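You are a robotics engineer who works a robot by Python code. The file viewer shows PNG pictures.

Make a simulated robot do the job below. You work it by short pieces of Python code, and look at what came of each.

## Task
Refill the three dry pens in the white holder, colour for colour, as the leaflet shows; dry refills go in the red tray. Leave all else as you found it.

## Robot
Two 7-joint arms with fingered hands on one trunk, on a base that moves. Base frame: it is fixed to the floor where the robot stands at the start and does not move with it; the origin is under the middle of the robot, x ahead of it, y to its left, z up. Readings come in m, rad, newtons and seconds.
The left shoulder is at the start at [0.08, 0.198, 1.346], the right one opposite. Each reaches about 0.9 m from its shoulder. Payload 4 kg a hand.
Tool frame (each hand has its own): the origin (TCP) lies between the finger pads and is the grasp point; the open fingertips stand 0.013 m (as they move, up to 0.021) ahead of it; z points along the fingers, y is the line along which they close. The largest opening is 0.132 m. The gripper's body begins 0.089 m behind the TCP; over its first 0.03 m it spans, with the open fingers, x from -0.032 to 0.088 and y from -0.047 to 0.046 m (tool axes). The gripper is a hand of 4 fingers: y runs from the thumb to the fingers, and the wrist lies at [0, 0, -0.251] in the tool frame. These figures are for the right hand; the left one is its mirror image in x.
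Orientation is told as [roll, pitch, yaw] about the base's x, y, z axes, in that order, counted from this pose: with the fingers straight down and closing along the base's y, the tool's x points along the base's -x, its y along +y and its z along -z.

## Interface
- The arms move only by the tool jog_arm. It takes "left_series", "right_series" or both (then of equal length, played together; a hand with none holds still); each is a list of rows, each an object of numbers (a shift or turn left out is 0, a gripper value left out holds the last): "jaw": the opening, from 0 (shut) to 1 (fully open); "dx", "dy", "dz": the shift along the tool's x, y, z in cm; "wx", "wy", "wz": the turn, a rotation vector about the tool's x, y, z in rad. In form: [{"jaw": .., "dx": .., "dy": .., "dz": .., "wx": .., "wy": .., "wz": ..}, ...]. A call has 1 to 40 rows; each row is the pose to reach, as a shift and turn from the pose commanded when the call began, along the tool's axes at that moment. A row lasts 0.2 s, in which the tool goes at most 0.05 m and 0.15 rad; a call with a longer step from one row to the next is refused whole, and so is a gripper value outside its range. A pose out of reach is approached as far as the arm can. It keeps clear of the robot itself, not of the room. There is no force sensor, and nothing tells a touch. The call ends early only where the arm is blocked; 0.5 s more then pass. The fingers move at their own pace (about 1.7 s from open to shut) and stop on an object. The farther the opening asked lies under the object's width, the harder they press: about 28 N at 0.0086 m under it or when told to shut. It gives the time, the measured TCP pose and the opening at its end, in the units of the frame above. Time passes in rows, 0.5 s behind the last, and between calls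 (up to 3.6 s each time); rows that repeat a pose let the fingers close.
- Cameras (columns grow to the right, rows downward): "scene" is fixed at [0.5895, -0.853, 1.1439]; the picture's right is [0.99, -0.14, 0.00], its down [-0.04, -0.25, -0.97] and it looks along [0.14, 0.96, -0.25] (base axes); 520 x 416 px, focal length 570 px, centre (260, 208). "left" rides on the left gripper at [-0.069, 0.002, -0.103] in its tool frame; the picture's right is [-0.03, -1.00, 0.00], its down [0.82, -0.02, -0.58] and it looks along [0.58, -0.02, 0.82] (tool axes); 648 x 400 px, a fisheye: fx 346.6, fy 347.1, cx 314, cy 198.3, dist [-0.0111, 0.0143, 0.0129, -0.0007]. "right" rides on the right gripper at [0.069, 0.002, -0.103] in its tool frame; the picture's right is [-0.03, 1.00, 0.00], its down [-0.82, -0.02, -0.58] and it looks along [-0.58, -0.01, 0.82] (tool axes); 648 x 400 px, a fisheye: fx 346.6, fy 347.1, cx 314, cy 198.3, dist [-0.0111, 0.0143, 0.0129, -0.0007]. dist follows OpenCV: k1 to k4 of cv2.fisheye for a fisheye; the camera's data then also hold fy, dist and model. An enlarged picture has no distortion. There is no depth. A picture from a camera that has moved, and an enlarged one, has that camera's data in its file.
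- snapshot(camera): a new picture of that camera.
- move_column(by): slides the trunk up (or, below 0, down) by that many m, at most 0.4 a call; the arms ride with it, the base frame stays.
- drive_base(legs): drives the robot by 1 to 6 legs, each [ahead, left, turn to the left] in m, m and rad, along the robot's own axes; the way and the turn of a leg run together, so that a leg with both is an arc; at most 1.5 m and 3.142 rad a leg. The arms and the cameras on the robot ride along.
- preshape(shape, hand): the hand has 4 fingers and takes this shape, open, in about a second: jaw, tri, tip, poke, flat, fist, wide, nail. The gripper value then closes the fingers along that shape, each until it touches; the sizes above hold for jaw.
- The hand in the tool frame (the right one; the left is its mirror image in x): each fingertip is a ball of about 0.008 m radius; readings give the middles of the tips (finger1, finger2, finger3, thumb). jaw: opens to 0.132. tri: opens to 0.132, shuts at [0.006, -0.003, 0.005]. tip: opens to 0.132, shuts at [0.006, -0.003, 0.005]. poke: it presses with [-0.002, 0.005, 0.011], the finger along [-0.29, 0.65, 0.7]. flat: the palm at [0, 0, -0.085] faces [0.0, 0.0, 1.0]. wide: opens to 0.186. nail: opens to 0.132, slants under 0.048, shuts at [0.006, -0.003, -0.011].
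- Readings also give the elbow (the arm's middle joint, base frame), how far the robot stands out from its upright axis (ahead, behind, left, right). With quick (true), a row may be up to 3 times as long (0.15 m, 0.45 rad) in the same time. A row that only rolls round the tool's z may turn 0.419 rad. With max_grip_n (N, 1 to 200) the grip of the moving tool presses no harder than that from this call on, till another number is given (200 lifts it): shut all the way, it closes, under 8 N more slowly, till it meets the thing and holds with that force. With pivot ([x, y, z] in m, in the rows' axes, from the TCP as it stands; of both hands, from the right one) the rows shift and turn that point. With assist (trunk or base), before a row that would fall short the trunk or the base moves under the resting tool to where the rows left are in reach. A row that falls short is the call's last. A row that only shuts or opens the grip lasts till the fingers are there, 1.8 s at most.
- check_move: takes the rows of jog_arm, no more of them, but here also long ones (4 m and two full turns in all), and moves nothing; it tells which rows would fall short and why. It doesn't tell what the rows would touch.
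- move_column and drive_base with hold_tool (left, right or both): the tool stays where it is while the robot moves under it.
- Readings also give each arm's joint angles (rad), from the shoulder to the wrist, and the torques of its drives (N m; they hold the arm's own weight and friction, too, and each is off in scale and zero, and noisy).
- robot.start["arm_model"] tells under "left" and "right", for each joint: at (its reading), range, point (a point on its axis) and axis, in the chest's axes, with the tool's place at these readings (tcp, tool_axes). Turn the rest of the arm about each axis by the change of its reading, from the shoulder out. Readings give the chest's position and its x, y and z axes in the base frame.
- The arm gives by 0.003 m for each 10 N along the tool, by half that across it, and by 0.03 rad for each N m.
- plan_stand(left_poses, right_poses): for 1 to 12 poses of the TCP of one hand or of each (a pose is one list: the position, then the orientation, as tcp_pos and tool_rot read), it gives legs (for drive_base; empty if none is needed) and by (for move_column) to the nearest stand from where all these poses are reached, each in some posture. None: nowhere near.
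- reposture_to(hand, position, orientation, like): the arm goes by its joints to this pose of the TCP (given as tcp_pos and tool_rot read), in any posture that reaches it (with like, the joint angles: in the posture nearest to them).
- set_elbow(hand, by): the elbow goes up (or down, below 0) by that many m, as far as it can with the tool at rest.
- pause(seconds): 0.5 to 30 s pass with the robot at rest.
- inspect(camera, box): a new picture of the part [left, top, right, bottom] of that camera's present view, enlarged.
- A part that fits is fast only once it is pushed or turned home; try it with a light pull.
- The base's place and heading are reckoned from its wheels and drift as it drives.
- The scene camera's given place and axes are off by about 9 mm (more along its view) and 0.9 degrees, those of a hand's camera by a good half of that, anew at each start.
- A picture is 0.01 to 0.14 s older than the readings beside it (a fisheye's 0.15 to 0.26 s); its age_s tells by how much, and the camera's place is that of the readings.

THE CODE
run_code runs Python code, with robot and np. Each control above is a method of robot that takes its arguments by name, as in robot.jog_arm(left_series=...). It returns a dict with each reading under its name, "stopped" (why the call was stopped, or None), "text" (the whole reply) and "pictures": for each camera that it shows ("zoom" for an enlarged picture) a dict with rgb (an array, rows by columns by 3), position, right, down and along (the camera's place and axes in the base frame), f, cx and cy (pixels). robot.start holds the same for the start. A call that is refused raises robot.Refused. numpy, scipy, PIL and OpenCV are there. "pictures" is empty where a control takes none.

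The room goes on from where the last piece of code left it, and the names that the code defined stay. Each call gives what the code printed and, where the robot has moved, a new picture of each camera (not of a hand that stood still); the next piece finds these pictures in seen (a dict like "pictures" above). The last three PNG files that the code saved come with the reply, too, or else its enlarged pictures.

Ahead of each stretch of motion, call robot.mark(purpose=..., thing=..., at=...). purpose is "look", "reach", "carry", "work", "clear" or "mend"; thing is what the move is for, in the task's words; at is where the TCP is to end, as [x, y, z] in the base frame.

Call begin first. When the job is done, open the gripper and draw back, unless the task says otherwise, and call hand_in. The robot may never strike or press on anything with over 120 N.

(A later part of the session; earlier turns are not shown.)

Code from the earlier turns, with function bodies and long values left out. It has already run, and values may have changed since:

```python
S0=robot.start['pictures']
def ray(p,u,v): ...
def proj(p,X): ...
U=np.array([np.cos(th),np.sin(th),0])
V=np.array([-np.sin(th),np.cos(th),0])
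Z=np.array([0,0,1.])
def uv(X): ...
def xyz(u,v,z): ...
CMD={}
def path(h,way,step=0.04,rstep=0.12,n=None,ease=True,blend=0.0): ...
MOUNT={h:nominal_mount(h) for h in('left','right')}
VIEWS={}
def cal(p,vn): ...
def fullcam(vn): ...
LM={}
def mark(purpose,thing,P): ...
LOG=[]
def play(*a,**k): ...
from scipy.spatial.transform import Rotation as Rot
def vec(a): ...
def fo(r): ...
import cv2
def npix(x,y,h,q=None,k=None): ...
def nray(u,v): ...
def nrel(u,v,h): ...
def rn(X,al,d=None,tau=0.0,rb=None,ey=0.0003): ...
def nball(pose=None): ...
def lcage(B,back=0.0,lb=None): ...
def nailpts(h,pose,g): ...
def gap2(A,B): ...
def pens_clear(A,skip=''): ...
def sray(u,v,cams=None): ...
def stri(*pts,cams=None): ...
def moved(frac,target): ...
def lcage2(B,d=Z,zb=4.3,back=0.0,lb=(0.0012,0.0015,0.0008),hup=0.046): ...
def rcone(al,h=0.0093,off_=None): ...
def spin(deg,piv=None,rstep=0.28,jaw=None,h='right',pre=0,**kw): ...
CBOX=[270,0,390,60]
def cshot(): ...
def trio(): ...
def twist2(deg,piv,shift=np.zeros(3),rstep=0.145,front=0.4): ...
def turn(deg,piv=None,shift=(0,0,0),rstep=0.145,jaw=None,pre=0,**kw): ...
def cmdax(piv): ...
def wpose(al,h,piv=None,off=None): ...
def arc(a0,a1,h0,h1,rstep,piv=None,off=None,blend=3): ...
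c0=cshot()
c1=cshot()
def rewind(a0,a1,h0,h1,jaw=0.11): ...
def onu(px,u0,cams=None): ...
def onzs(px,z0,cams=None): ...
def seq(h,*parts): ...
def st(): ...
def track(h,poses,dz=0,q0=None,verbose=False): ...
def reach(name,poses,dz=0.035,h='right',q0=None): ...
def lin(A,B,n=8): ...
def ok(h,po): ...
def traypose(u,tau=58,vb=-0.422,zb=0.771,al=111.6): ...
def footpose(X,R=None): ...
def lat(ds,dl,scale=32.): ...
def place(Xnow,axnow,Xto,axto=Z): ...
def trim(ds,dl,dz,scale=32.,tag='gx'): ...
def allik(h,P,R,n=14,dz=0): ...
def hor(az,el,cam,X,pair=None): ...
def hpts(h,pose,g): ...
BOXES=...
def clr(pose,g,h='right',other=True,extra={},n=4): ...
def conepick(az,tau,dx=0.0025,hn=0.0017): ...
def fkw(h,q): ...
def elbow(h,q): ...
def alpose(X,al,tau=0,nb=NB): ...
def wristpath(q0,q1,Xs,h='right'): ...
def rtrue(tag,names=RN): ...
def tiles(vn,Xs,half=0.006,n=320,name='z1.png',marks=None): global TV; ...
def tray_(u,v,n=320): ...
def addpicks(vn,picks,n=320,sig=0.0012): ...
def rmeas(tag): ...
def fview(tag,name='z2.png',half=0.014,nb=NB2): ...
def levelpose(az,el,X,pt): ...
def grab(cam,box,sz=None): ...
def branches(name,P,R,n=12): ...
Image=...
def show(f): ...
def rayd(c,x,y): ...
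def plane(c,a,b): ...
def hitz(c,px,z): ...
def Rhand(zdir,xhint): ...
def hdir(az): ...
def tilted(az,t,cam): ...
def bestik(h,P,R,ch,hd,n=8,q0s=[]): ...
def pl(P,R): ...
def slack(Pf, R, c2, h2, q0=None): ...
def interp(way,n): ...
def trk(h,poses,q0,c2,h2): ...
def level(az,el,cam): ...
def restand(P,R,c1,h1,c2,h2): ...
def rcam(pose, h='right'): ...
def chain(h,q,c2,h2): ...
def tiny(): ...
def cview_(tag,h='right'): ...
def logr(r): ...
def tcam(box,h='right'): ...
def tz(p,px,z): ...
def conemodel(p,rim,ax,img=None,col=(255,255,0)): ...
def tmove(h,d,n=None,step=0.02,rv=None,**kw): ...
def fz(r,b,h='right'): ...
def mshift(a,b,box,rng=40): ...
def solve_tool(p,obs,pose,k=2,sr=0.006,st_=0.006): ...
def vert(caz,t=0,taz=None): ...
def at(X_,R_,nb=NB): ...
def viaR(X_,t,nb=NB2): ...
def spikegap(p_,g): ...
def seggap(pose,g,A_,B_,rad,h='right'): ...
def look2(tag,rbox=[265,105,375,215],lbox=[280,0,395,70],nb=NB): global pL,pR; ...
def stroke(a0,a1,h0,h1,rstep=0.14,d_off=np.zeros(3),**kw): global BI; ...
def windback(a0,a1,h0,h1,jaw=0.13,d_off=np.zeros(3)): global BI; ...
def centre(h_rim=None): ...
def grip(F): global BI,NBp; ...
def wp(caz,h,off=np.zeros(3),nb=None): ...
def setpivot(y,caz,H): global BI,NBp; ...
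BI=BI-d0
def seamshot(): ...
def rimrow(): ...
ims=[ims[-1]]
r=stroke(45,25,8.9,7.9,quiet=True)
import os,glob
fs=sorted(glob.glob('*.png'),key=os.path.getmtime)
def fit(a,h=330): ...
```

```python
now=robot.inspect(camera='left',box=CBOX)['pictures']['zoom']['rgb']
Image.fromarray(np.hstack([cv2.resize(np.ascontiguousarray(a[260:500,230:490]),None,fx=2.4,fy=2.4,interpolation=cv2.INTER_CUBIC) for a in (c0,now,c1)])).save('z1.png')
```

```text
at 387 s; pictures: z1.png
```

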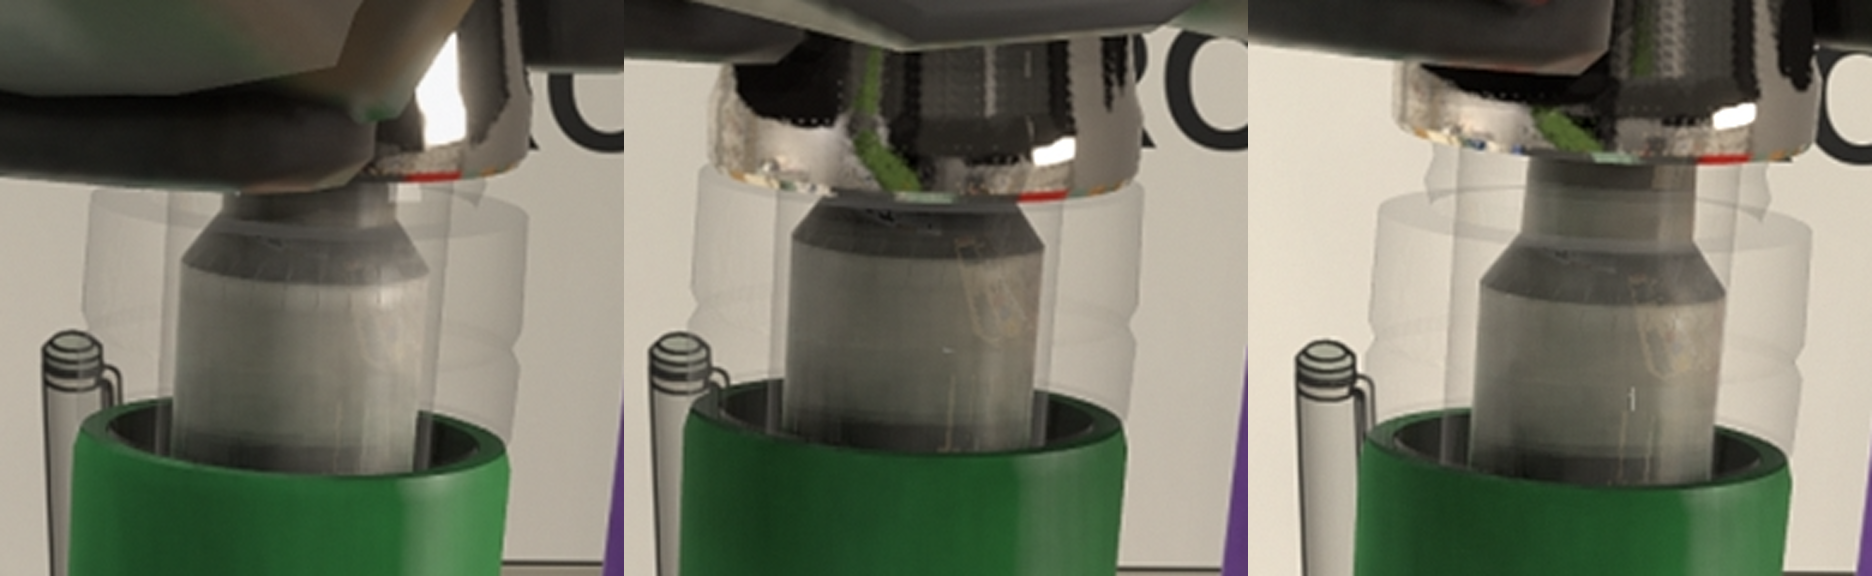

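```python
r=play(right=[wp(25,8.3)]*2,rjaw=0.11,quiet=True)
ims=[seamshot()];print(rimrow())
t=grip(20)
ims.append(seamshot());print(rimrow())
r=stroke(25,-10,8.3,8.0,quiet=True);print(r['right_joint torques'],r['left_fingertips'],r['right_fingertips']);ims.append(seamshot());print(mshift(ims[0],ims[-1],(210,260,320,620),rng=60))
Image.fromarray(np.hstack(ims)).save('z1.png')
```

```text
(np.float64(0.0), np.float64(487.0), np.float64(17.086))
tips [[18.1, 10.1, -10.5], [-18.3, 4.4, -12.8], [-18.2, -5.1, -11.8], [19.2, -8.6, -11.6]]
(np.float64(0.0), np.float64(490.2), np.float64(17.199))
[0.42, 1.37, 9.07, 4.1, 0.15, 0.34, 0.27] [[-0.0178, 0.0101, -0.0116], [0.0184, 0.0104, -0.0119], [0.0175, -0.0092, -0.0123], [-0.0183, -0.0101, -0.012]] [[0.0179, 0.01, -0.0109], [-0.0183, 0.0044, -0.0128], [-0.0182, -0.0051, -0.0118], [0.0176, -0.0091, -0.0107]]
(-4, 2, 0.98)
at 392 s; pictures: scene, right, left, z1.png
```

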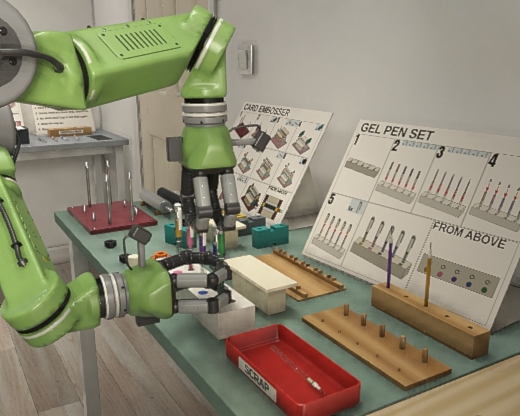

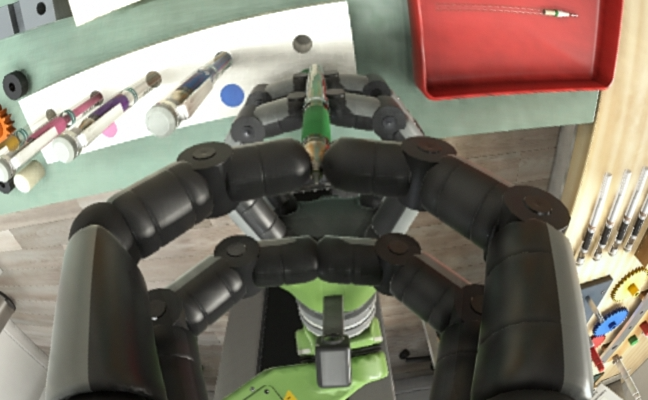

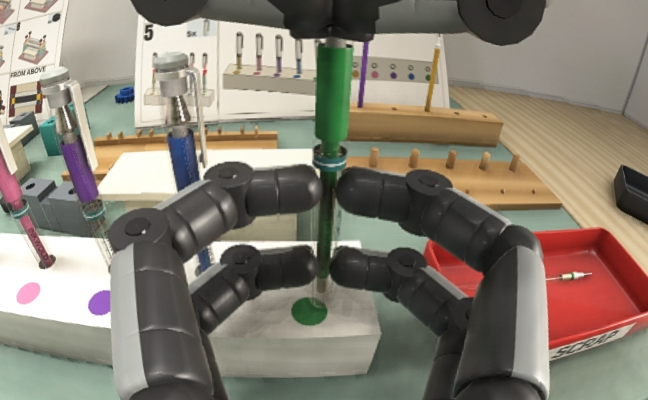

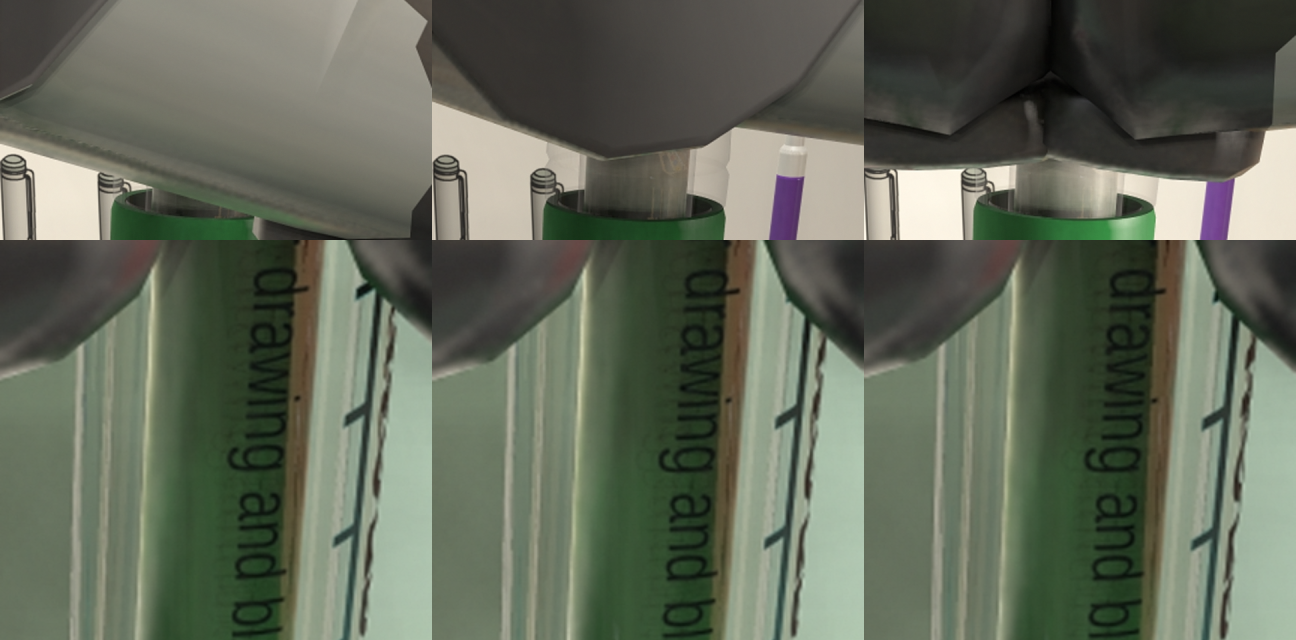

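```python
mark('clear','green pen cone',wp(-10,35)[0])
r=play(right=[CMD['right']],rjaw=0.15,quiet=True)
hovc=at(xyz(0.70,-0.165,0.925)-BI,vert(109),np.array([0,0,-0.0112]))
po=path('right',[wp(0,35),hovc],step=0.04,rstep=0.14,blend=1.0)
print([min(clr(p_,0.02).items(),key=lambda x:x[1]) for p_ in po[::2]])
mark('reach','green pen cap on the table',hovc[0])
r=play(right=po+[po[-1]])
print(rimrow())
rtrue('Rn1',['dotp','dotk','doty','dotg','dotb']);F_=VIEWS['Rn1']['fit'];print((uv(F_[0])-uv(CMD['right'][0]))*1000)
Image.fromarray(seamshot()[:240]).save('z1.png')
```

```text
[('blue', 16.9), ('blue', 33.2), ('blue', 35.0), ('blue', 32.4), ('blue', 28.1), ('pens', 26.8), ('pens', 30.1), ('pens', 45.2), ('pens', 56.1), ('pens', 60.3)]
right t 397.8 uvz [ 0.7017 -0.163   0.9151] err mm(uvz) [-2.   5.7  1.3] rot err [-0.001 -0.009 -0.006] gap 0.0199
  tips [[0.018, 0.0181, -0.0105], [-0.0185, 0.0178, -0.0104], [-0.0179, -0.0181, -0.0108], [0.0178, -0.0186, -0.0119]] 
  q [-0.588, 0.197, 0.813, 0.721, 0.731, -2.138, 0.979] chest [0.2732, -0.1421, 1.3765]
(np.float64(328.5), np.float64(487.3), np.float64(5.571))
[-0.0403  3.4194  0.0757]
at 398 s; pictures: scene, right, z1.png
```

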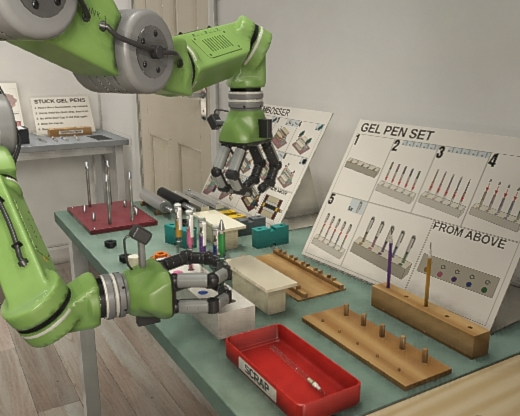

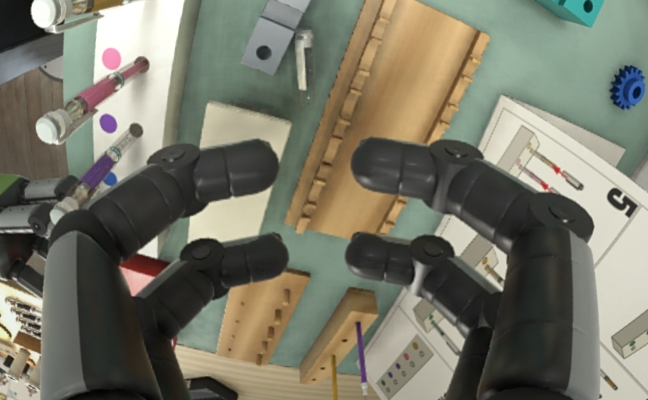

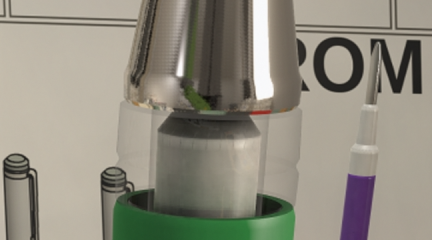

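```python
pc=cal(robot.inspect(camera='right',box=[225,0,385,160])['pictures']['zoom'],'Rn1')
def ortho(p,u0,u1,v0,v1,z,s=8000,grid=0.01):
    "top view on the plane z: +u to the right, +v up"
    W,H_=int((u1-u0)*s),int((v1-v0)*s)
    src=np.float32([proj(p,xyz(u,v,z)) for u,v in ((u0,v1),(u1,v1),(u1,v0),(u0,v0))]);dst=np.float32([(0,0),(W,0),(W,H_),(0,H_)])
    im_=cv2.warpPerspective(p['rgb'],cv2.getPerspectiveTransform(src,dst),(W,H_),flags=cv2.INTER_CUBIC)
    for u in np.arange(np.ceil(u0/grid)*grid,u1,grid):
        x=int((u-u0)*s);cv2.line(im_,(x,0),(x,10),(255,255,0),1);cv2.putText(im_,f'{u*1000:.0f}',(x-12,22),0,0.4,(255,255,0),1)
        for v in np.arange(np.ceil(v0/grid)*grid,v1,grid): cv2.circle(im_,(x,int((v1-v)*s)),1,(255,255,0),-1)
    for v in np.arange(np.ceil(v0/grid)*grid,v1,grid):
        y=int((v1-v)*s);cv2.putText(im_,f'{v*1000:.0f}',(2,y+4),0,0.4,(255,255,0),1)
    return im_
o1=ortho(pc,0.64,0.76,-0.225,-0.105,0.7673,s=6500)
Image.fromarray(np.hstack([fit(pc['rgb'],o1.shape[0]),o1])).save('z1.png');print(uv(pc['position']))
```

```text
[ 0.6826 -0.1014  1.0125]
at 398 s; pictures: z1.png
```

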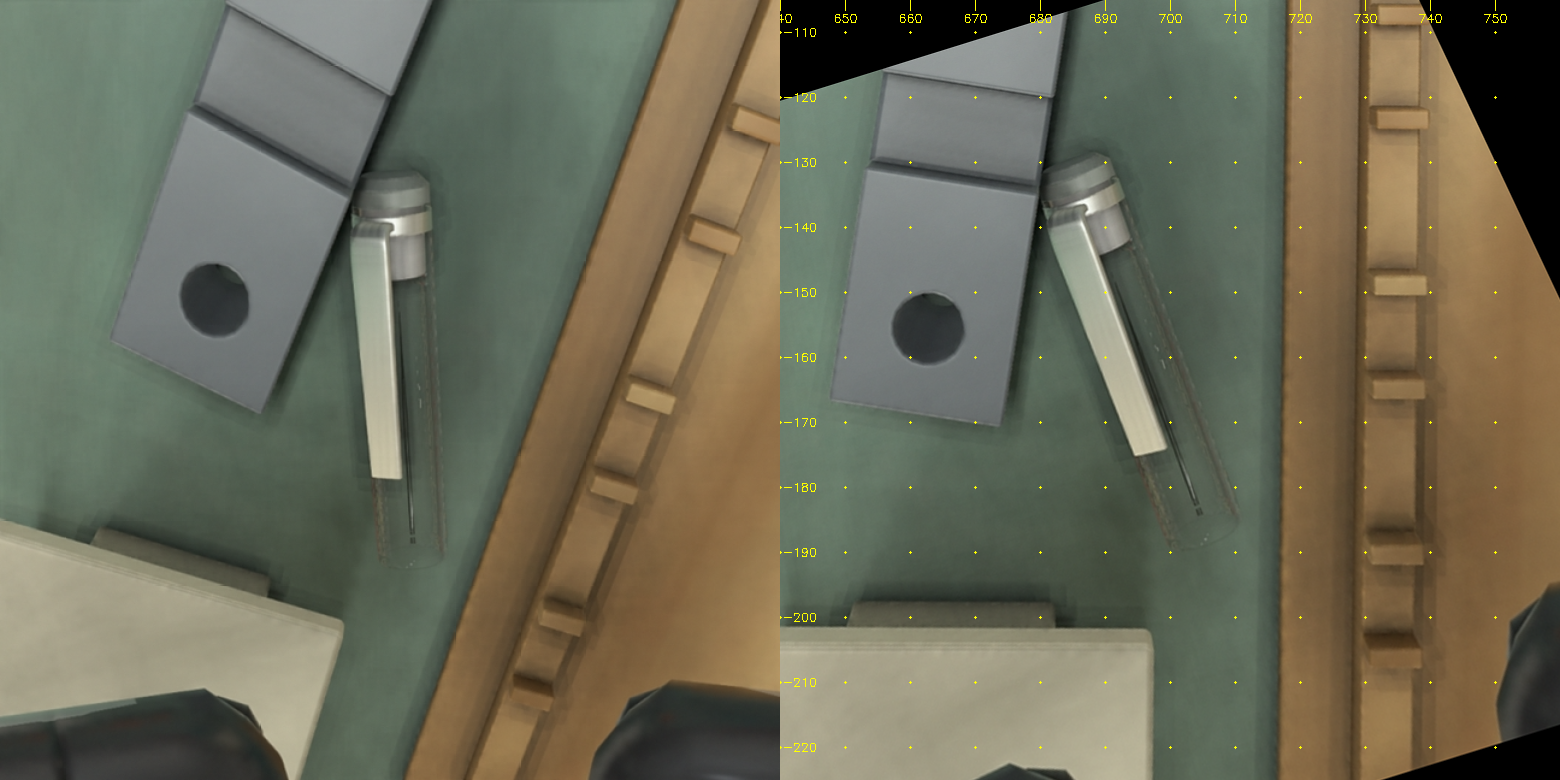

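```python
pS=cal(robot.inspect(camera='scene',box=[150,185,350,345])['pictures']['zoom'],'S')
im=pS['rgb'].copy();im=cv2.resize(im,None,fx=2,fy=2,interpolation=cv2.INTER_CUBIC)
for u in np.arange(0.62,0.861,0.02):
    for v in np.arange(-0.36,0.101,0.02):
        q=proj(pS,xyz(u,v,0.7612))*2;big=abs(u*10-round(u*10))<1e-6 and abs(v*10-round(v*10))<1e-6
        cv2.circle(im,(int(q[0]),int(q[1])),3 if big else 1,(255,255,0) if not big else (255,0,0),-1)
        if big: cv2.putText(im,f'{u:.1f},{v:.1f}',(int(q[0])+4,int(q[1])),0,0.45,(255,0,0),1)
Image.fromarray(im).save('z1.png')
fc=fullcam('Rn1')
def orthof(fc,img,u0,u1,v0,v1,z,s=3000):
    uu,vv=np.meshgrid(np.arange(u0,u1,1/s),np.arange(v1,v0,-1/s));X_=uu[...,None]*U+vv[...,None]*V+z*Z-fc['position']
    x,y,w=X_@fc['right'],X_@fc['down'],X_@fc['along'];rr=np.hypot(x,y);t=np.arctan2(rr,w);k=fc['dist']
    td=t*(1+k[0]*t**2+k[1]*t**4+k[2]*t**6+k[3]*t**8)
    im_=cv2.remap(img,(fc['cx']+fc['f']*td*x/rr).astype(np.float32),(fc['cy']+fc['fy']*td*y/rr).astype(np.float32),cv2.INTER_CUBIC)
    for u in np.arange(np.ceil(u0/0.02)*0.02,u1,0.02):
        cv2.putText(im_,f'{u*100:.0f}',(int((u-u0)*s)-8,12),0,0.4,(255,255,0),1)
        for v in np.arange(np.ceil(v0/0.02)*0.02,v1,0.02): cv2.circle(im_,(int((u-u0)*s),int((v1-v)*s)),1,(255,255,0),-1)
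    for v in np.arange(np.ceil(v0/0.02)*0.02,v1,0.02): cv2.putText(im_,f'{v*100:.0f}',(2,int((v1-v)*s)+4),0,0.4,(255,255,0),1)
    return im_
Image.fromarray(orthof(fc,seen['right']['rgb'],0.58,0.92,-0.42,-0.04,0.7612,2200)).save('z2.png')
```

```text
at 398 s; pictures: z1.png, z2.png
```

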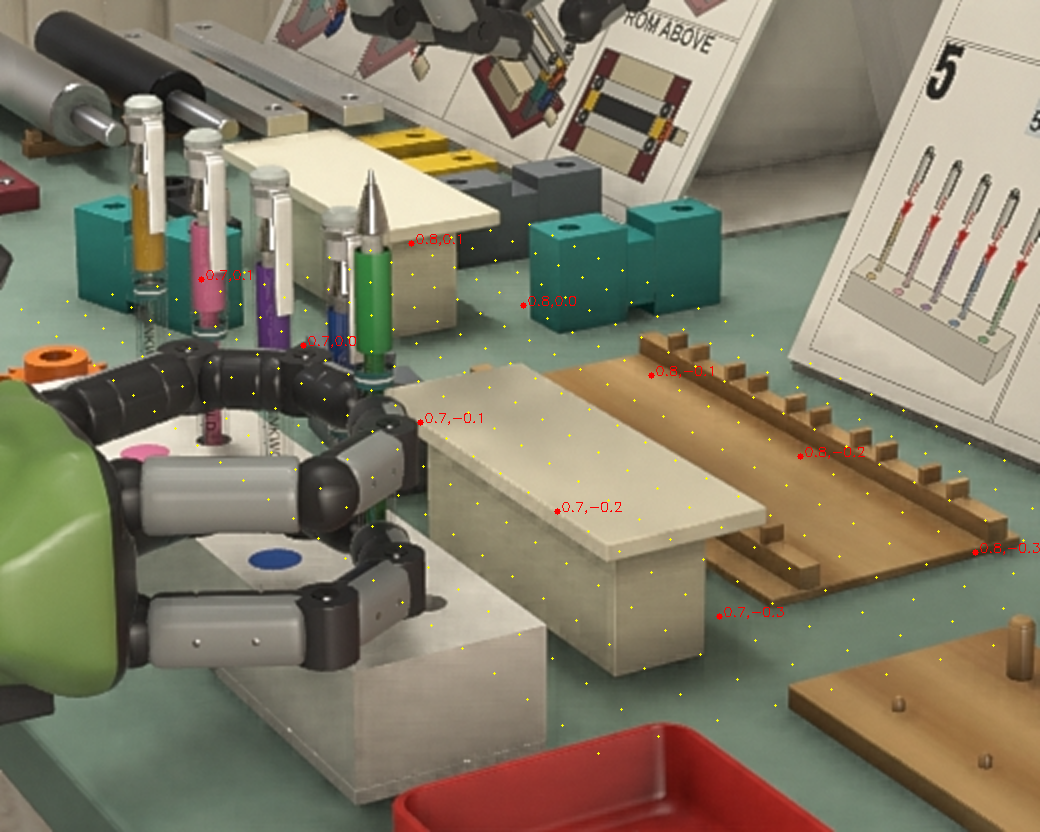

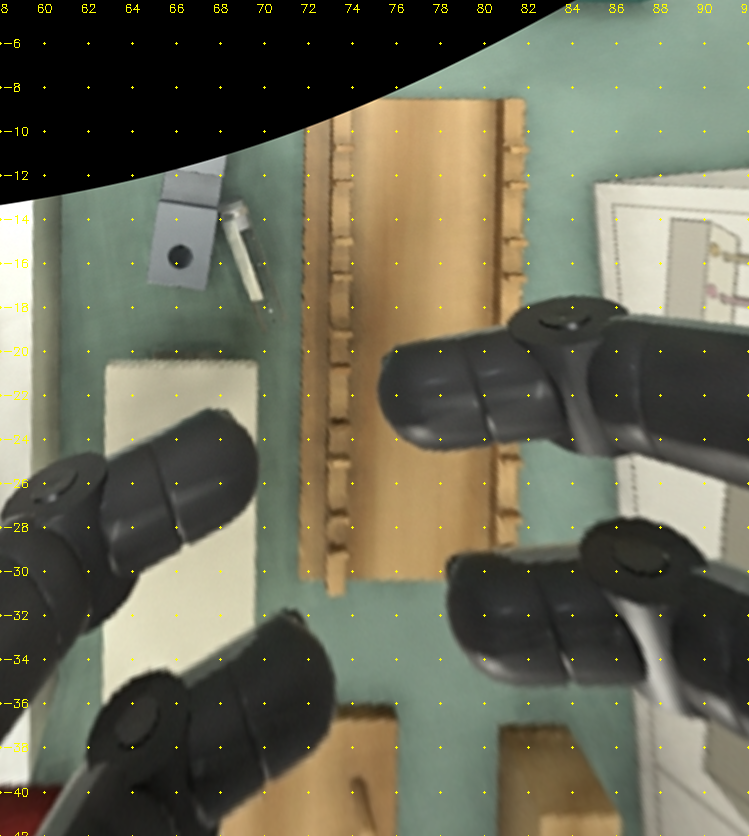

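```python
BI=VIEWS['Rn1']['fit'][0]-CMD['right'][0]
A_T=np.array([0.018,-0.041,0.005])
Rpush=vert(90,3,0)
ch,hd,qs=st()
for v_ in (-0.205,-0.14): print(slack(*at(xyz(0.712,v_,0.771),Rpush,A_T),ch-Z*0.1,hd)[0])
hv=at(xyz(0.712,-0.207,0.93)-BI,Rpush,A_T)
po=path('right',[hv],step=0.03,rstep=0.12)
mark('mend','green pen cap on the table',hv[0]-Z*0.159)
r=play(right=po+[po[-1]],rjaw=0.5)
r=robot.move_column(by=-0.1,hold_tool='left');logr(r);CMD['right']=(CMD['right'][0]-Z*0.1,CMD['right'][1])
print(r['stopped'],uv(np.array(r['right_tcp_pos']))-uv(CMD['right'][0]),r['right_fingertips'],r['right_finger_gap'],uv(np.array(r['left_tcp_pos'])))
pS=cal(robot.inspect(camera='scene',box=[230,180,360,310])['pictures']['zoom'],'S');Image.fromarray(pS['rgb']).resize((1040,832),Image.LANCZOS).save('z1.png')
```

```text
0.08860635874105233
0.06667587703897412
right t 399.2 uvz [ 0.7503 -0.2232  0.9399] err mm(uvz) [-2.4  5.2  2.8] rot err [ 0.001 -0.012 -0.003] gap 0.066
  tips [[0.0183, 0.0411, 0.0011], [-0.017, 0.0421, 0.001], [-0.018, -0.041, 0.0015], [0.0183, -0.041, 0.0008]] 
  q [-0.449, 0.206, 0.838, 0.747, 0.717, -2.152, 1.175] chest [0.2732, -0.1421, 1.3765]
None [-0.0025  0.0043  0.0032] [[0.0183, 0.0411, 0.0011], [-0.017, 0.0421, 0.001], [-0.018, -0.041, 0.0015], [0.0183, -0.041, 0.0008]] 0.0662 [ 0.5748 -0.3276  0.8448]
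at 401 s; pictures: scene, right, z1.png
```

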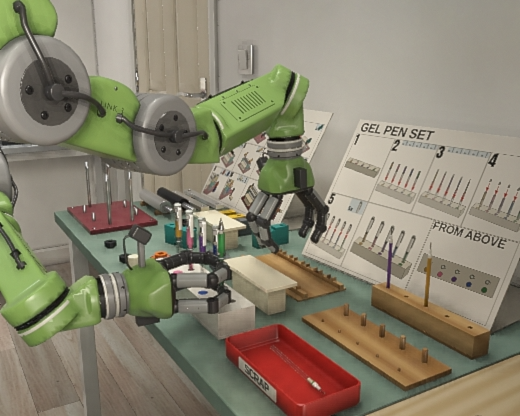

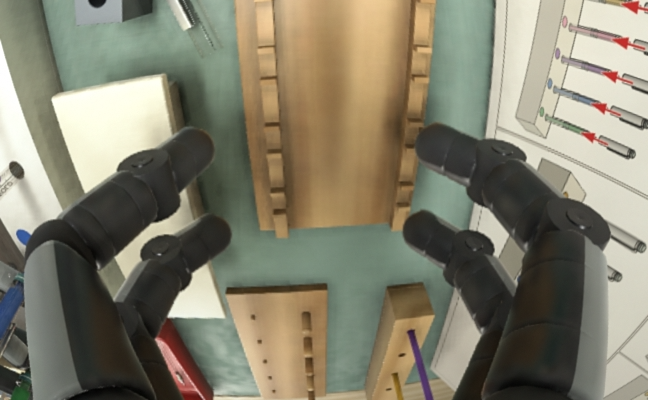

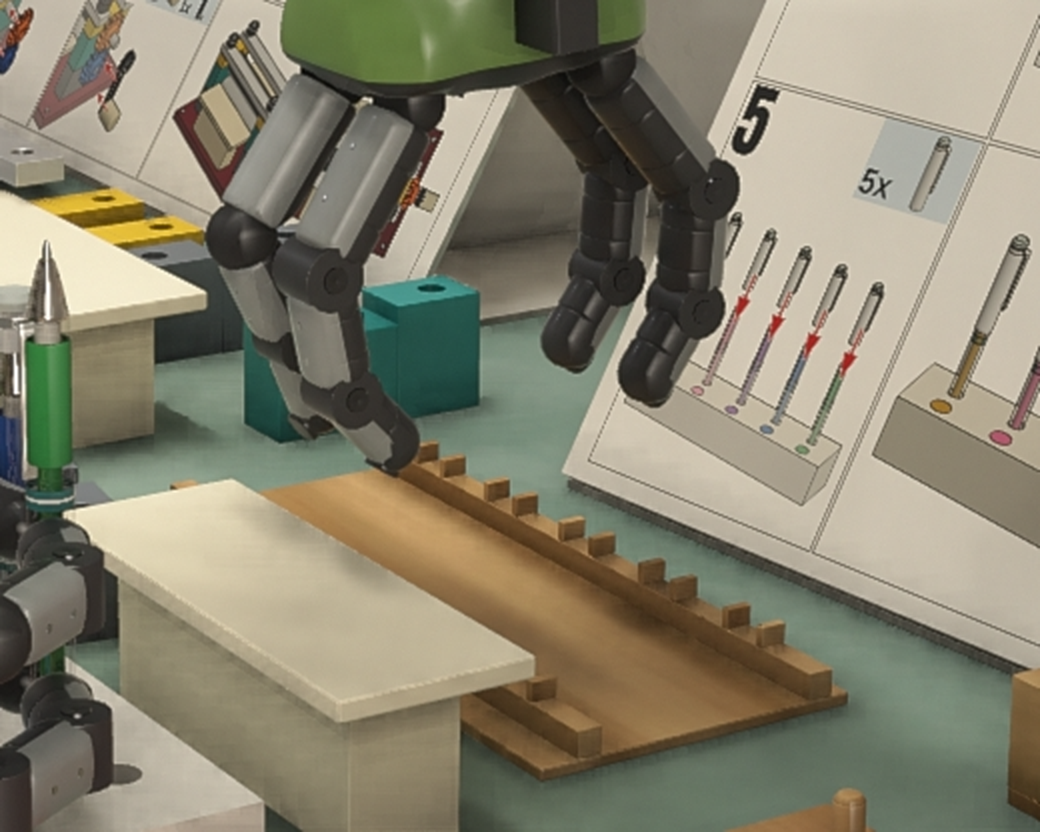

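```python
tiny()
def tfull(h='right'):
    p=dict(S0[h]);t,Rm_=MOUNT[h];p.update(position=np.array(t),right=Rm_[:,0],down=Rm_[:,1],along=Rm_[:,2]);return p
tf=tfull()
def onxp(px,x):
    o,d=ray(tf,*px);return ((o+d*(x-o[0])/d[0])*1000).round(1)
print('now  ',[onxp(px,0.029) for px in ((143,160),(508,148),(577,218))],[onxp(px,-0.007) for px in ((160,244),(474,240))])
print('start',[onxp(px,0.029) for px in ((82,165),(545,153),(575,218))])
print('g18  ',[onxp(px,0.029) for px in ((175,157),(455,152),(562,213))])
print('shut ',[onxp(px,0.029) for px in ((210,153),(412,148),(525,202))])
rtrue('Rn2',['dotp','dotk','doty','dotg','dotb','Bk','By','Bp','Bg']);F_=VIEWS['Rn2']['fit'];print((uv(F_[0])-uv(CMD['right'][0]))*1000,VIEWS['Rn2']['obs'].keys())
for n_,px in (('rail top end',(588,733)),('divider',(540,682)),('far rail',(818,672)),('far div',(770,625))):
    o,d=rayd(pS,px[0]/2,px[1]/2);u_=0.7335 if n_[0]!='f' else 0.8105;print(n_,uv(o+d*(u_-o@U)/(d@U)))
```

```text
now   [array([ 29. , -45.6, -24.1]), array([ 29. ,  53.9, -19.9]), array([ 29. ,  56.3, -51.7])] [array([ -7. , -53.8, -17.5]), array([ -7. ,  53.2, -17.8])]
start [array([ 29. , -66.7, -24.6]), array([ 29. ,  66.2, -22. ]), array([ 29. ,  55.7, -51.7])]
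g18   [array([ 29. , -36.3, -23.4]), array([ 29. ,  35.8, -23.2]), array([ 29. ,  53. , -49.8])]
shut  [array([ 29. , -26.9, -22.2]), array([ 29. ,  24.5, -21.4]), array([ 29. ,  45. , -45.4])]
[0. 0. 0.] dict_keys([])
rail top end [ 0.7335 -0.3002  0.7697]
divider [ 0.7335 -0.2782  0.7759]
far rail [ 0.8105 -0.2971  0.7693]
far div [ 0.8105 -0.2759  0.7755]
at 401 s; pictures: z0.png
```

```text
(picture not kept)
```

```python
tiny()
Lf=np.array([LM[k] for k in ('Bg','Bb','Bp','Bk','By','FAg','FAb','FAk')]);c_=Lf.mean(0);nrm_=np.linalg.svd(Lf-c_)[2][2];nrm_*=-np.sign(nrm_@U)
print([uv(x).round(3).tolist() for x in Lf],uv(nrm_))
LEAF=(c_,nrm_)
def profile(g):
    "ball, distal joint, proximal joint, knuckle (y,z in mm) for the opening g (mm) in the nail shape"
    G=[0,18,66,132];T_=np.array([[6,-12,25.7,-21.8,45,-45.4],[18,-11,36,-23.3,53,-49.8],[41,1,53.5,-19,56.3,-51.7],[74,5,66.3,-22.5,55.7,-51.7]])
    v=[np.interp(g,G,T_[:,i]) for i in range(6)];return [(v[0],v[1],8),(v[2],v[3],10.5),(v[4],v[5],11.5),(30,-93,11.5)]
def hsph(pose,g,h='right'):
    P_,R_=pose;S_=[];pr=profile(g)
    for x in (18,-18):
        for s in (1,-1):
            for a,b in zip(pr[:-1],pr[1:]):
                for t in np.linspace(0,1,7): S_.append([x,s*(a[0]+(b[0]-a[0])*t),a[1]+(b[1]-a[1])*t,a[2]+(b[2]-a[2])*t])
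    sx=1 if h=='right' else -1
    S_+=[[69*sx,0,-112,21],[45*sx,0,-115,10]]+[[x,y,z,24] for x in (-12,12) for y in (-27,0,27) for z in (-110,-135)]+[[0,0,z,40] for z in (-160,-190,-220)]+[[0,0,-250,55]]
    S_=np.array(S_)/1000;C_=P_+S_[:,:3]@R_.T
    return np.c_[C_@U,C_@V,C_[:,2],S_[:,3]]
BX2=dict(BOXES);BX2.update(plate=([0.638,-0.333,0.806],[0.6948,-0.184,0.811]),grey=([0.651,-0.163,0.76],[0.679,-0.12,0.7966]),grey2=([0.657,-0.12,0.76],[0.686,-0.082,0.7966]),
  flat=([0.7175,-0.303,0.76],[0.82,-0.085,0.7642]),rail1=([0.729,-0.303,0.76],[0.738,-0.085,0.776]),rail2=([0.806,-0.303,0.76],[0.815,-0.085,0.776]),cream2=([0.72,-0.035,0.76],[0.79,0.12,0.811]),teal=([0.79,-0.045,0.76],[0.86,0.0,0.797]),teal2=([0.655,0.0,0.76],[0.70,0.09,0.797]),wheel=([0.648,-0.082,0.76],[0.672,-0.058,0.775]))
BX2['table']=([0.48,-1.2,0.7],[1.1,0.5,0.7612])
def clear2(pose,g,h='right',n=5,skip=(),other=None):
    S_=hsph(pose,g,h);out={}
    for k,(lo,hi) in BX2.items():
        if k in skip: continue
        d=np.maximum(np.maximum(np.array(lo)-S_[:,:3],S_[:,:3]-np.array(hi)),0);out[k]=(np.linalg.norm(d,axis=1)-S_[:,3]).min()
    out['leaf']=((S_[:,:3]-uv(LEAF[0]))@uv(LEAF[1])-S_[:,3]).min()
    if other is not None: O_=hsph(*other);out['other']=(np.linalg.norm(S_[:,None,:3]-O_[None,:,:3],axis=2)-S_[:,None,3]-O_[None,:,3]).min()
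    return {k:round(float(v)*1000,1) for k,v in sorted(out.items(),key=lambda x:x[1])[:n]}
A_T=np.array([0.018,-0.074,0.005])
for ps in (10,13,16):
    Rpush=vert(90,ps,0)
    for X_ in ((0.7085,-0.202),(0.707,-0.17),(0.704,-0.138)): print(ps,X_,clear2(at(xyz(*X_,0.7705),Rpush,A_T),132,n=6))
ch,hd,qs=st();Rpush=vert(90,13,0)
print(slack(*at(xyz(0.704,-0.138,0.7705),Rpush,A_T),ch,hd))
```

```text
[[0.893, -0.35, 0.808], [0.892, -0.325, 0.811], [0.891, -0.301, 0.813], [0.89, -0.276, 0.815], [0.889, -0.251, 0.818], [0.91, -0.505, 0.814], [0.908, -0.478, 0.814], [0.903, -0.426, 0.814]] [-0.8658 -0.0791  0.4941]
10 (0.7085, -0.202) {'table': 1.3, 'flat': 3.0, 'plate': 6.8, 'leaf': 7.7, 'rail1': 11.1, 'cream': 19.5}
10 (0.707, -0.17) {'table': 1.3, 'flat': 4.2, 'plate': 5.4, 'leaf': 6.4, 'rail1': 12.6, 'cream': 18.0}
10 (0.704, -0.138) {'table': 1.3, 'plate': 5.8, 'leaf': 6.5, 'flat': 6.9, 'rail1': 15.6, 'grey': 17.0}
13 (0.7085, -0.202) {'table': 1.3, 'flat': 3.0, 'plate': 5.1, 'rail1': 11.6, 'leaf': 12.8, 'cream': 18.3}
13 (0.707, -0.17) {'table': 1.3, 'plate': 3.6, 'flat': 4.2, 'leaf': 11.5, 'rail1': 13.1, 'cream': 16.8}
13 (0.704, -0.138) {'table': 1.3, 'plate': 4.4, 'flat': 6.9, 'leaf': 11.6, 'grey': 15.9, 'grey2': 16.0}
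16 (0.7085, -0.202) {'table': 1.3, 'flat': 3.0, 'plate': 3.3, 'rail1': 12.1, 'cream': 16.8, 'leaf': 18.1}
16 (0.707, -0.17) {'table': 1.3, 'plate': 1.8, 'flat': 4.2, 'rail1': 13.6, 'cream': 15.3, 'leaf': 16.9}
16 (0.704, -0.138) {'table': 1.3, 'plate': 3.1, 'flat': 6.9, 'grey': 14.4, 'grey2': 14.9, 'rail1': 16.5}
(np.float64(0.07906800465634996), array([-0.5761,  1.1142, -0.2108,  0.3289,  2.6972,  1.1382, -2.8397]))
at 401 s; pictures: z0.png
```

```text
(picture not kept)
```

```python
Rpush=vert(90,11,0)
hv=at(xyz(0.711,-0.203,0.822)-BI,Rpush,A_T)
po=path('right',[hv],n=7)
jw=list(np.linspace(0.57,1,7))
print([min(clear2((p_[0]+BI,p_[1]),j*132).items(),key=lambda x:x[1]) for p_,j in zip(po,jw)])
r=play(right=po+[po[-1]]*2,rjaw=jw+[1,1])
pT=tcam([20,0,330,310]);Image.fromarray(pT['rgb']).resize((1296,1296),Image.LANCZOS).save('z1.png')
```

```text
[('plate', 18.3), ('plate', 17.4), ('plate', 16.7), ('plate', 16.0), ('plate', 15.3), ('plate', 14.6), ('plate', 11.6)]
right t 403.7 uvz [ 0.7795 -0.2209  0.8448] err mm(uvz) [-3.2  3.5  3.8] rot err [-0.005 -0.005 -0.004] gap 0.1321
  tips [[0.0175, 0.0744, 0.0052], [-0.0182, 0.0739, 0.0055], [-0.0179, -0.0739, 0.0043], [0.0188, -0.073, 0.0064]] 
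  q [-0.459, 0.229, 0.747, 0.836, 0.574, -2.004, 1.093] chest [0.2734, -0.1422, 1.2811]
at 404 s; pictures: scene, right, z1.png
```

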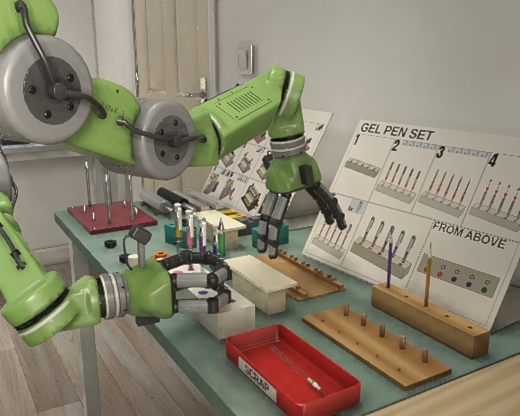

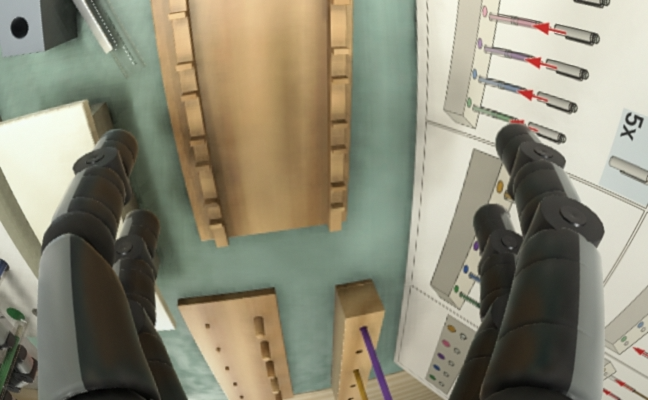

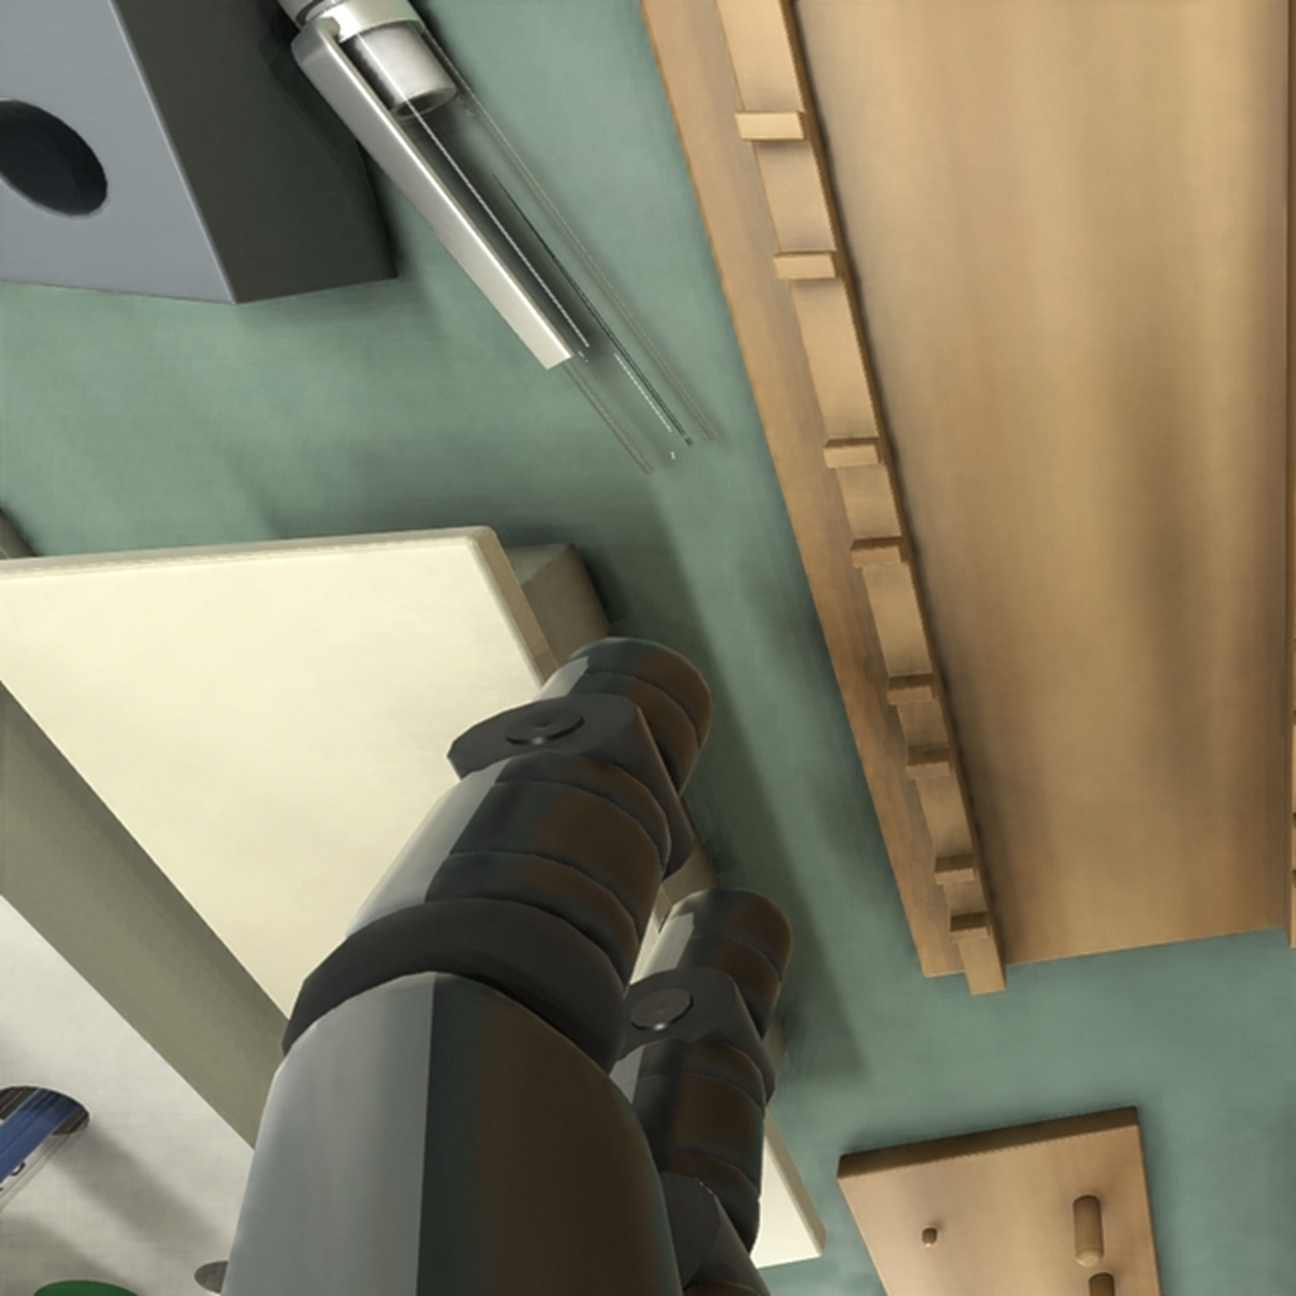

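```python
tiny()
print(uv(LM['pin1']),uv(LM['peg1']))
obs=[(LM['pin1'],(929,1233),0.5),(LM['peg1'],(1088,1256),0.5),(xyz(0.6948,-0.184,0.811),(480,533),0.7),(xyz(0.6745,-0.162,0.7612),(397,277),0.7),(xyz(0.6745,-0.162,0.7966),(233,301),0.7),(xyz(0.7175,-0.303,0.764),(925,975),0.8)]
Tt=solve_tool(pT,obs,CMD['right'],sr=0.004)
def wcam(p,T_):
    q=dict(p);q['position']=T_[0]+T_[1]@p['position']
    for k in ('right','down','along'): q[k]=T_[1]@p[k]
    return q
w=wcam(pT,Tt)
print('A',uv(Tt[0]+Tt[1]@A_T),'cap open end',uv(hitz(w,(683/2,455/2),0.7673)),'plate far corner',uv(hitz(w,(822/2,1250/2),0.811)))
```

```text
[ 0.6992 -0.3929  0.7723] [ 0.7427 -0.3928  0.7862]
shift uvz [-1.4  3.2  4. ] rot [ 0.0011 -0.01    0.0056] res [1.43 0.72 1.12 0.71 0.77 0.81]
A [ 0.7097 -0.2029  0.8258] cap open end [ 0.7053 -0.1868  0.7673] plate far corner [ 0.6928 -0.335   0.811 ]
at 404 s; pictures: z0.png
```

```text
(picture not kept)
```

```python
BI=vec([-0.0013,0.0033,0.003])
def Ap(u,v,z): return at(xyz(u,v,z)-BI,Rpush,A_T)
po=seq('right',([Ap(0.7095,-0.203,0.7708)],dict(step=0.015)),([Ap(0.7092,-0.168,0.7708)],dict(step=0.007)))
mark('mend','green pen cap on the table',po[-1][0])
b=dict(LOG[-1])
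r=play(right=po+[po[-1]]);print(fz(LOG[-1],b))
pT=tcam([20,0,330,310]);Image.fromarray(pT['rgb']).save('z1.png')
```

```text
right t 406.8 uvz [ 0.78   -0.1864  0.788 ] err mm(uvz) [-2.2  2.9  1.2] rot err [-0.005 -0.005 -0.004] gap 0.132
  tips [[0.0175, 0.0744, 0.0052], [-0.0182, 0.0739, 0.0055], [-0.0179, -0.0739, 0.0043], [0.018, -0.0741, 0.0055]] 
  q [-0.52, 0.337, 0.578, 0.73, 0.452, -1.778, 1.056] chest [0.2734, -0.1421, 1.2811]
[ 0.23  0.76  0.04  0.    0.04  0.04 -0.01]
at 407 s; pictures: scene, right, z1.png
```

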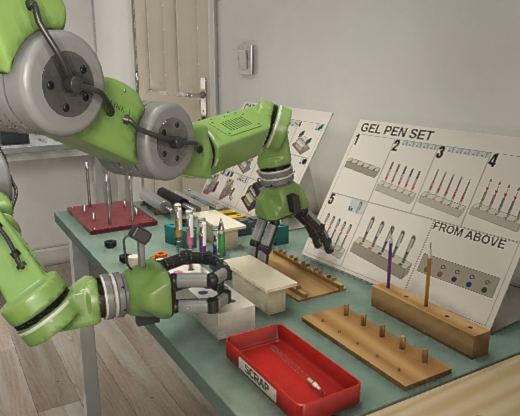

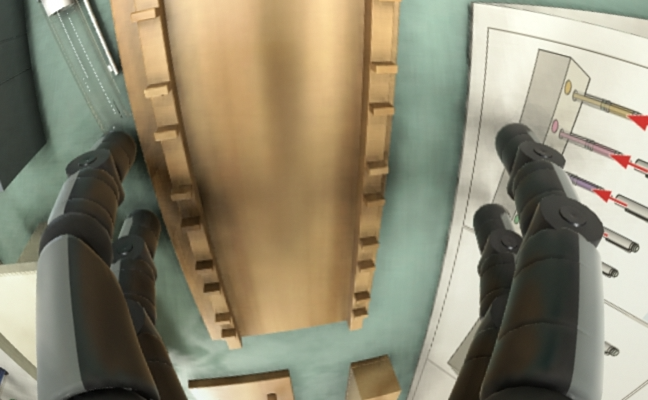

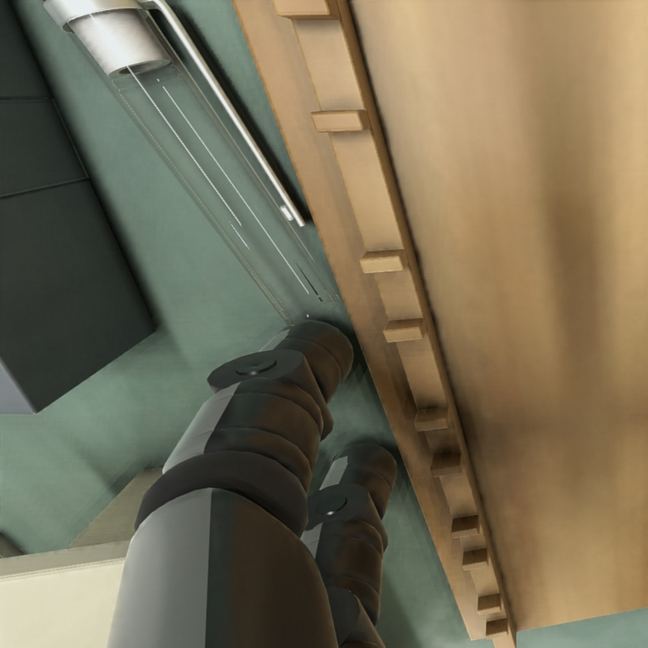

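```python
obs=[(xyz(0.6745,-0.162,0.7612),(2*156,2*328),0.7),(xyz(0.6745,-0.162,0.7966),(2*35,2*412),0.7),(xyz(0.7175,-0.303,0.764),(2*470,2*640),1.5)]
Tt=solve_tool(pT,obs,(CMD['right'][0]+vec([-0.0005,0.003,0.001]),CMD['right'][1]@Rot.from_rotvec([0.001,-0.006,0.004]).as_matrix()),sr=0.004,st_=0.002)
w=wcam(pT,Tt);print('A',uv(Tt[0]+Tt[1]@A_T))
Image.fromarray(ortho(w,0.66,0.75,-0.19,-0.09,0.7673,s=7000)).save('z1.png')
```

```text
shift uvz [-0.6 -0.7  0.2] rot [ 0.0002  0.0001 -0.0004] res [0.32 0.17 0.3 ]
A [ 0.7095 -0.1688  0.769 ]
at 407 s; pictures: z1.png
```

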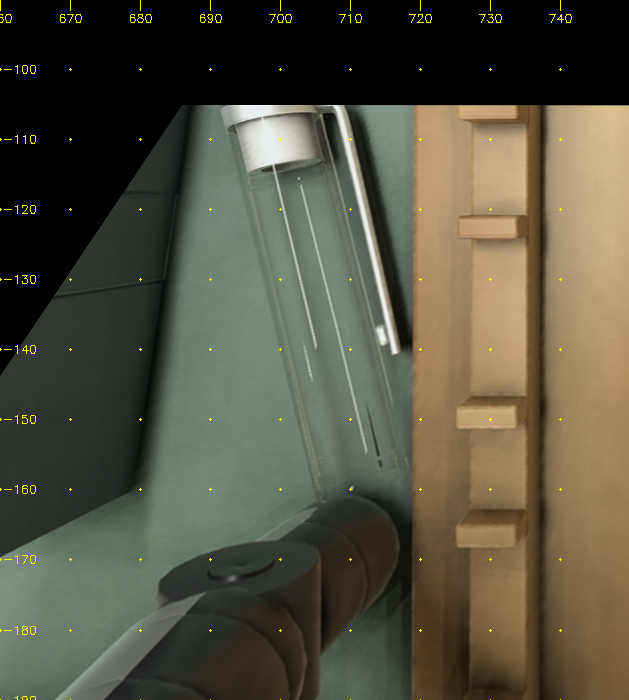

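```python
tiny()
pS2=cal(robot.inspect(camera='scene',box=[150,185,350,345])['pictures']['zoom'],'S')
for px,z_ in (((498,211),0.811),((392,233),0.811),((226,146),0.811),((456,327),0.7612),((563,332),0.7612),((242,328),0.7612)): print(px,uv(hitz(pS2,(px[0]/2,px[1]/2),z_)))
FAR=np.array([-0.018,0,0.0])
for d in (10,15,20,25):
  for az,t in ((104,24),(104,28),(108,26)):
    O_=xyz(0.711,-0.159+d/1000,0.7698);C_=O_+hdir(az)*0.0295
    R_=vert(az-90,t)
    print(d,az,t,clear2(at(C_,R_,np.array([-0.018,0,0.0015])),68,n=5,skip=('table',)))
```

```text
(498, 211) [ 0.7759 -0.0226  0.811 ]
(392, 233) [ 0.7259 -0.028   0.811 ]
(226, 146) [0.7234 0.1234 0.811 ]
(456, 327) [ 0.7628 -0.0105  0.7612]
(563, 332) [ 0.7968 -0.0379  0.7612]
(242, 328) [0.6881 0.0323 0.7612]
10 104 24 {'plate': -4.9, 'grey2': -2.1, 'flat': -1.0, 'rail1': 3.7, 'wheel': 6.3}
10 104 28 {'plate': -7.2, 'grey2': -2.4, 'flat': -1.0, 'rail1': 4.9, 'wheel': 5.1}
10 108 26 {'grey2': -5.9, 'plate': -5.5, 'flat': -1.4, 'wheel': 1.6, 'rail1': 4.4}
15 104 24 {'flat': -1.0, 'plate': -0.7, 'grey2': 2.2, 'rail1': 3.7, 'wheel': 6.3}
15 104 28 {'plate': -2.3, 'flat': -1.0, 'grey2': 2.0, 'rail1': 4.9, 'wheel': 5.1}
15 108 26 {'plate': -1.6, 'grey2': -1.4, 'flat': -1.4, 'wheel': 1.6, 'rail1': 4.4}
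20 104 24 {'flat': -1.0, 'rail1': 3.7, 'plate': 4.0, 'wheel': 6.3, 'grey2': 6.5}
20 104 28 {'flat': -1.0, 'plate': 2.7, 'rail1': 4.9, 'wheel': 5.1, 'grey2': 6.5}
20 108 26 {'flat': -1.4, 'wheel': 1.6, 'plate': 2.7, 'grey2': 3.3, 'rail1': 4.4}
25 104 24 {'flat': -1.0, 'cream2': 2.8, 'rail1': 3.7, 'wheel': 6.3, 'plate': 8.8}
25 104 28 {'flat': -1.0, 'cream2': 4.4, 'rail1': 4.9, 'wheel': 5.2, 'plate': 7.4}
25 108 26 {'flat': -1.4, 'wheel': 1.6, 'rail1': 4.4, 'plate': 7.2, 'cream2': 7.2}
at 407 s; pictures: z0.png
```

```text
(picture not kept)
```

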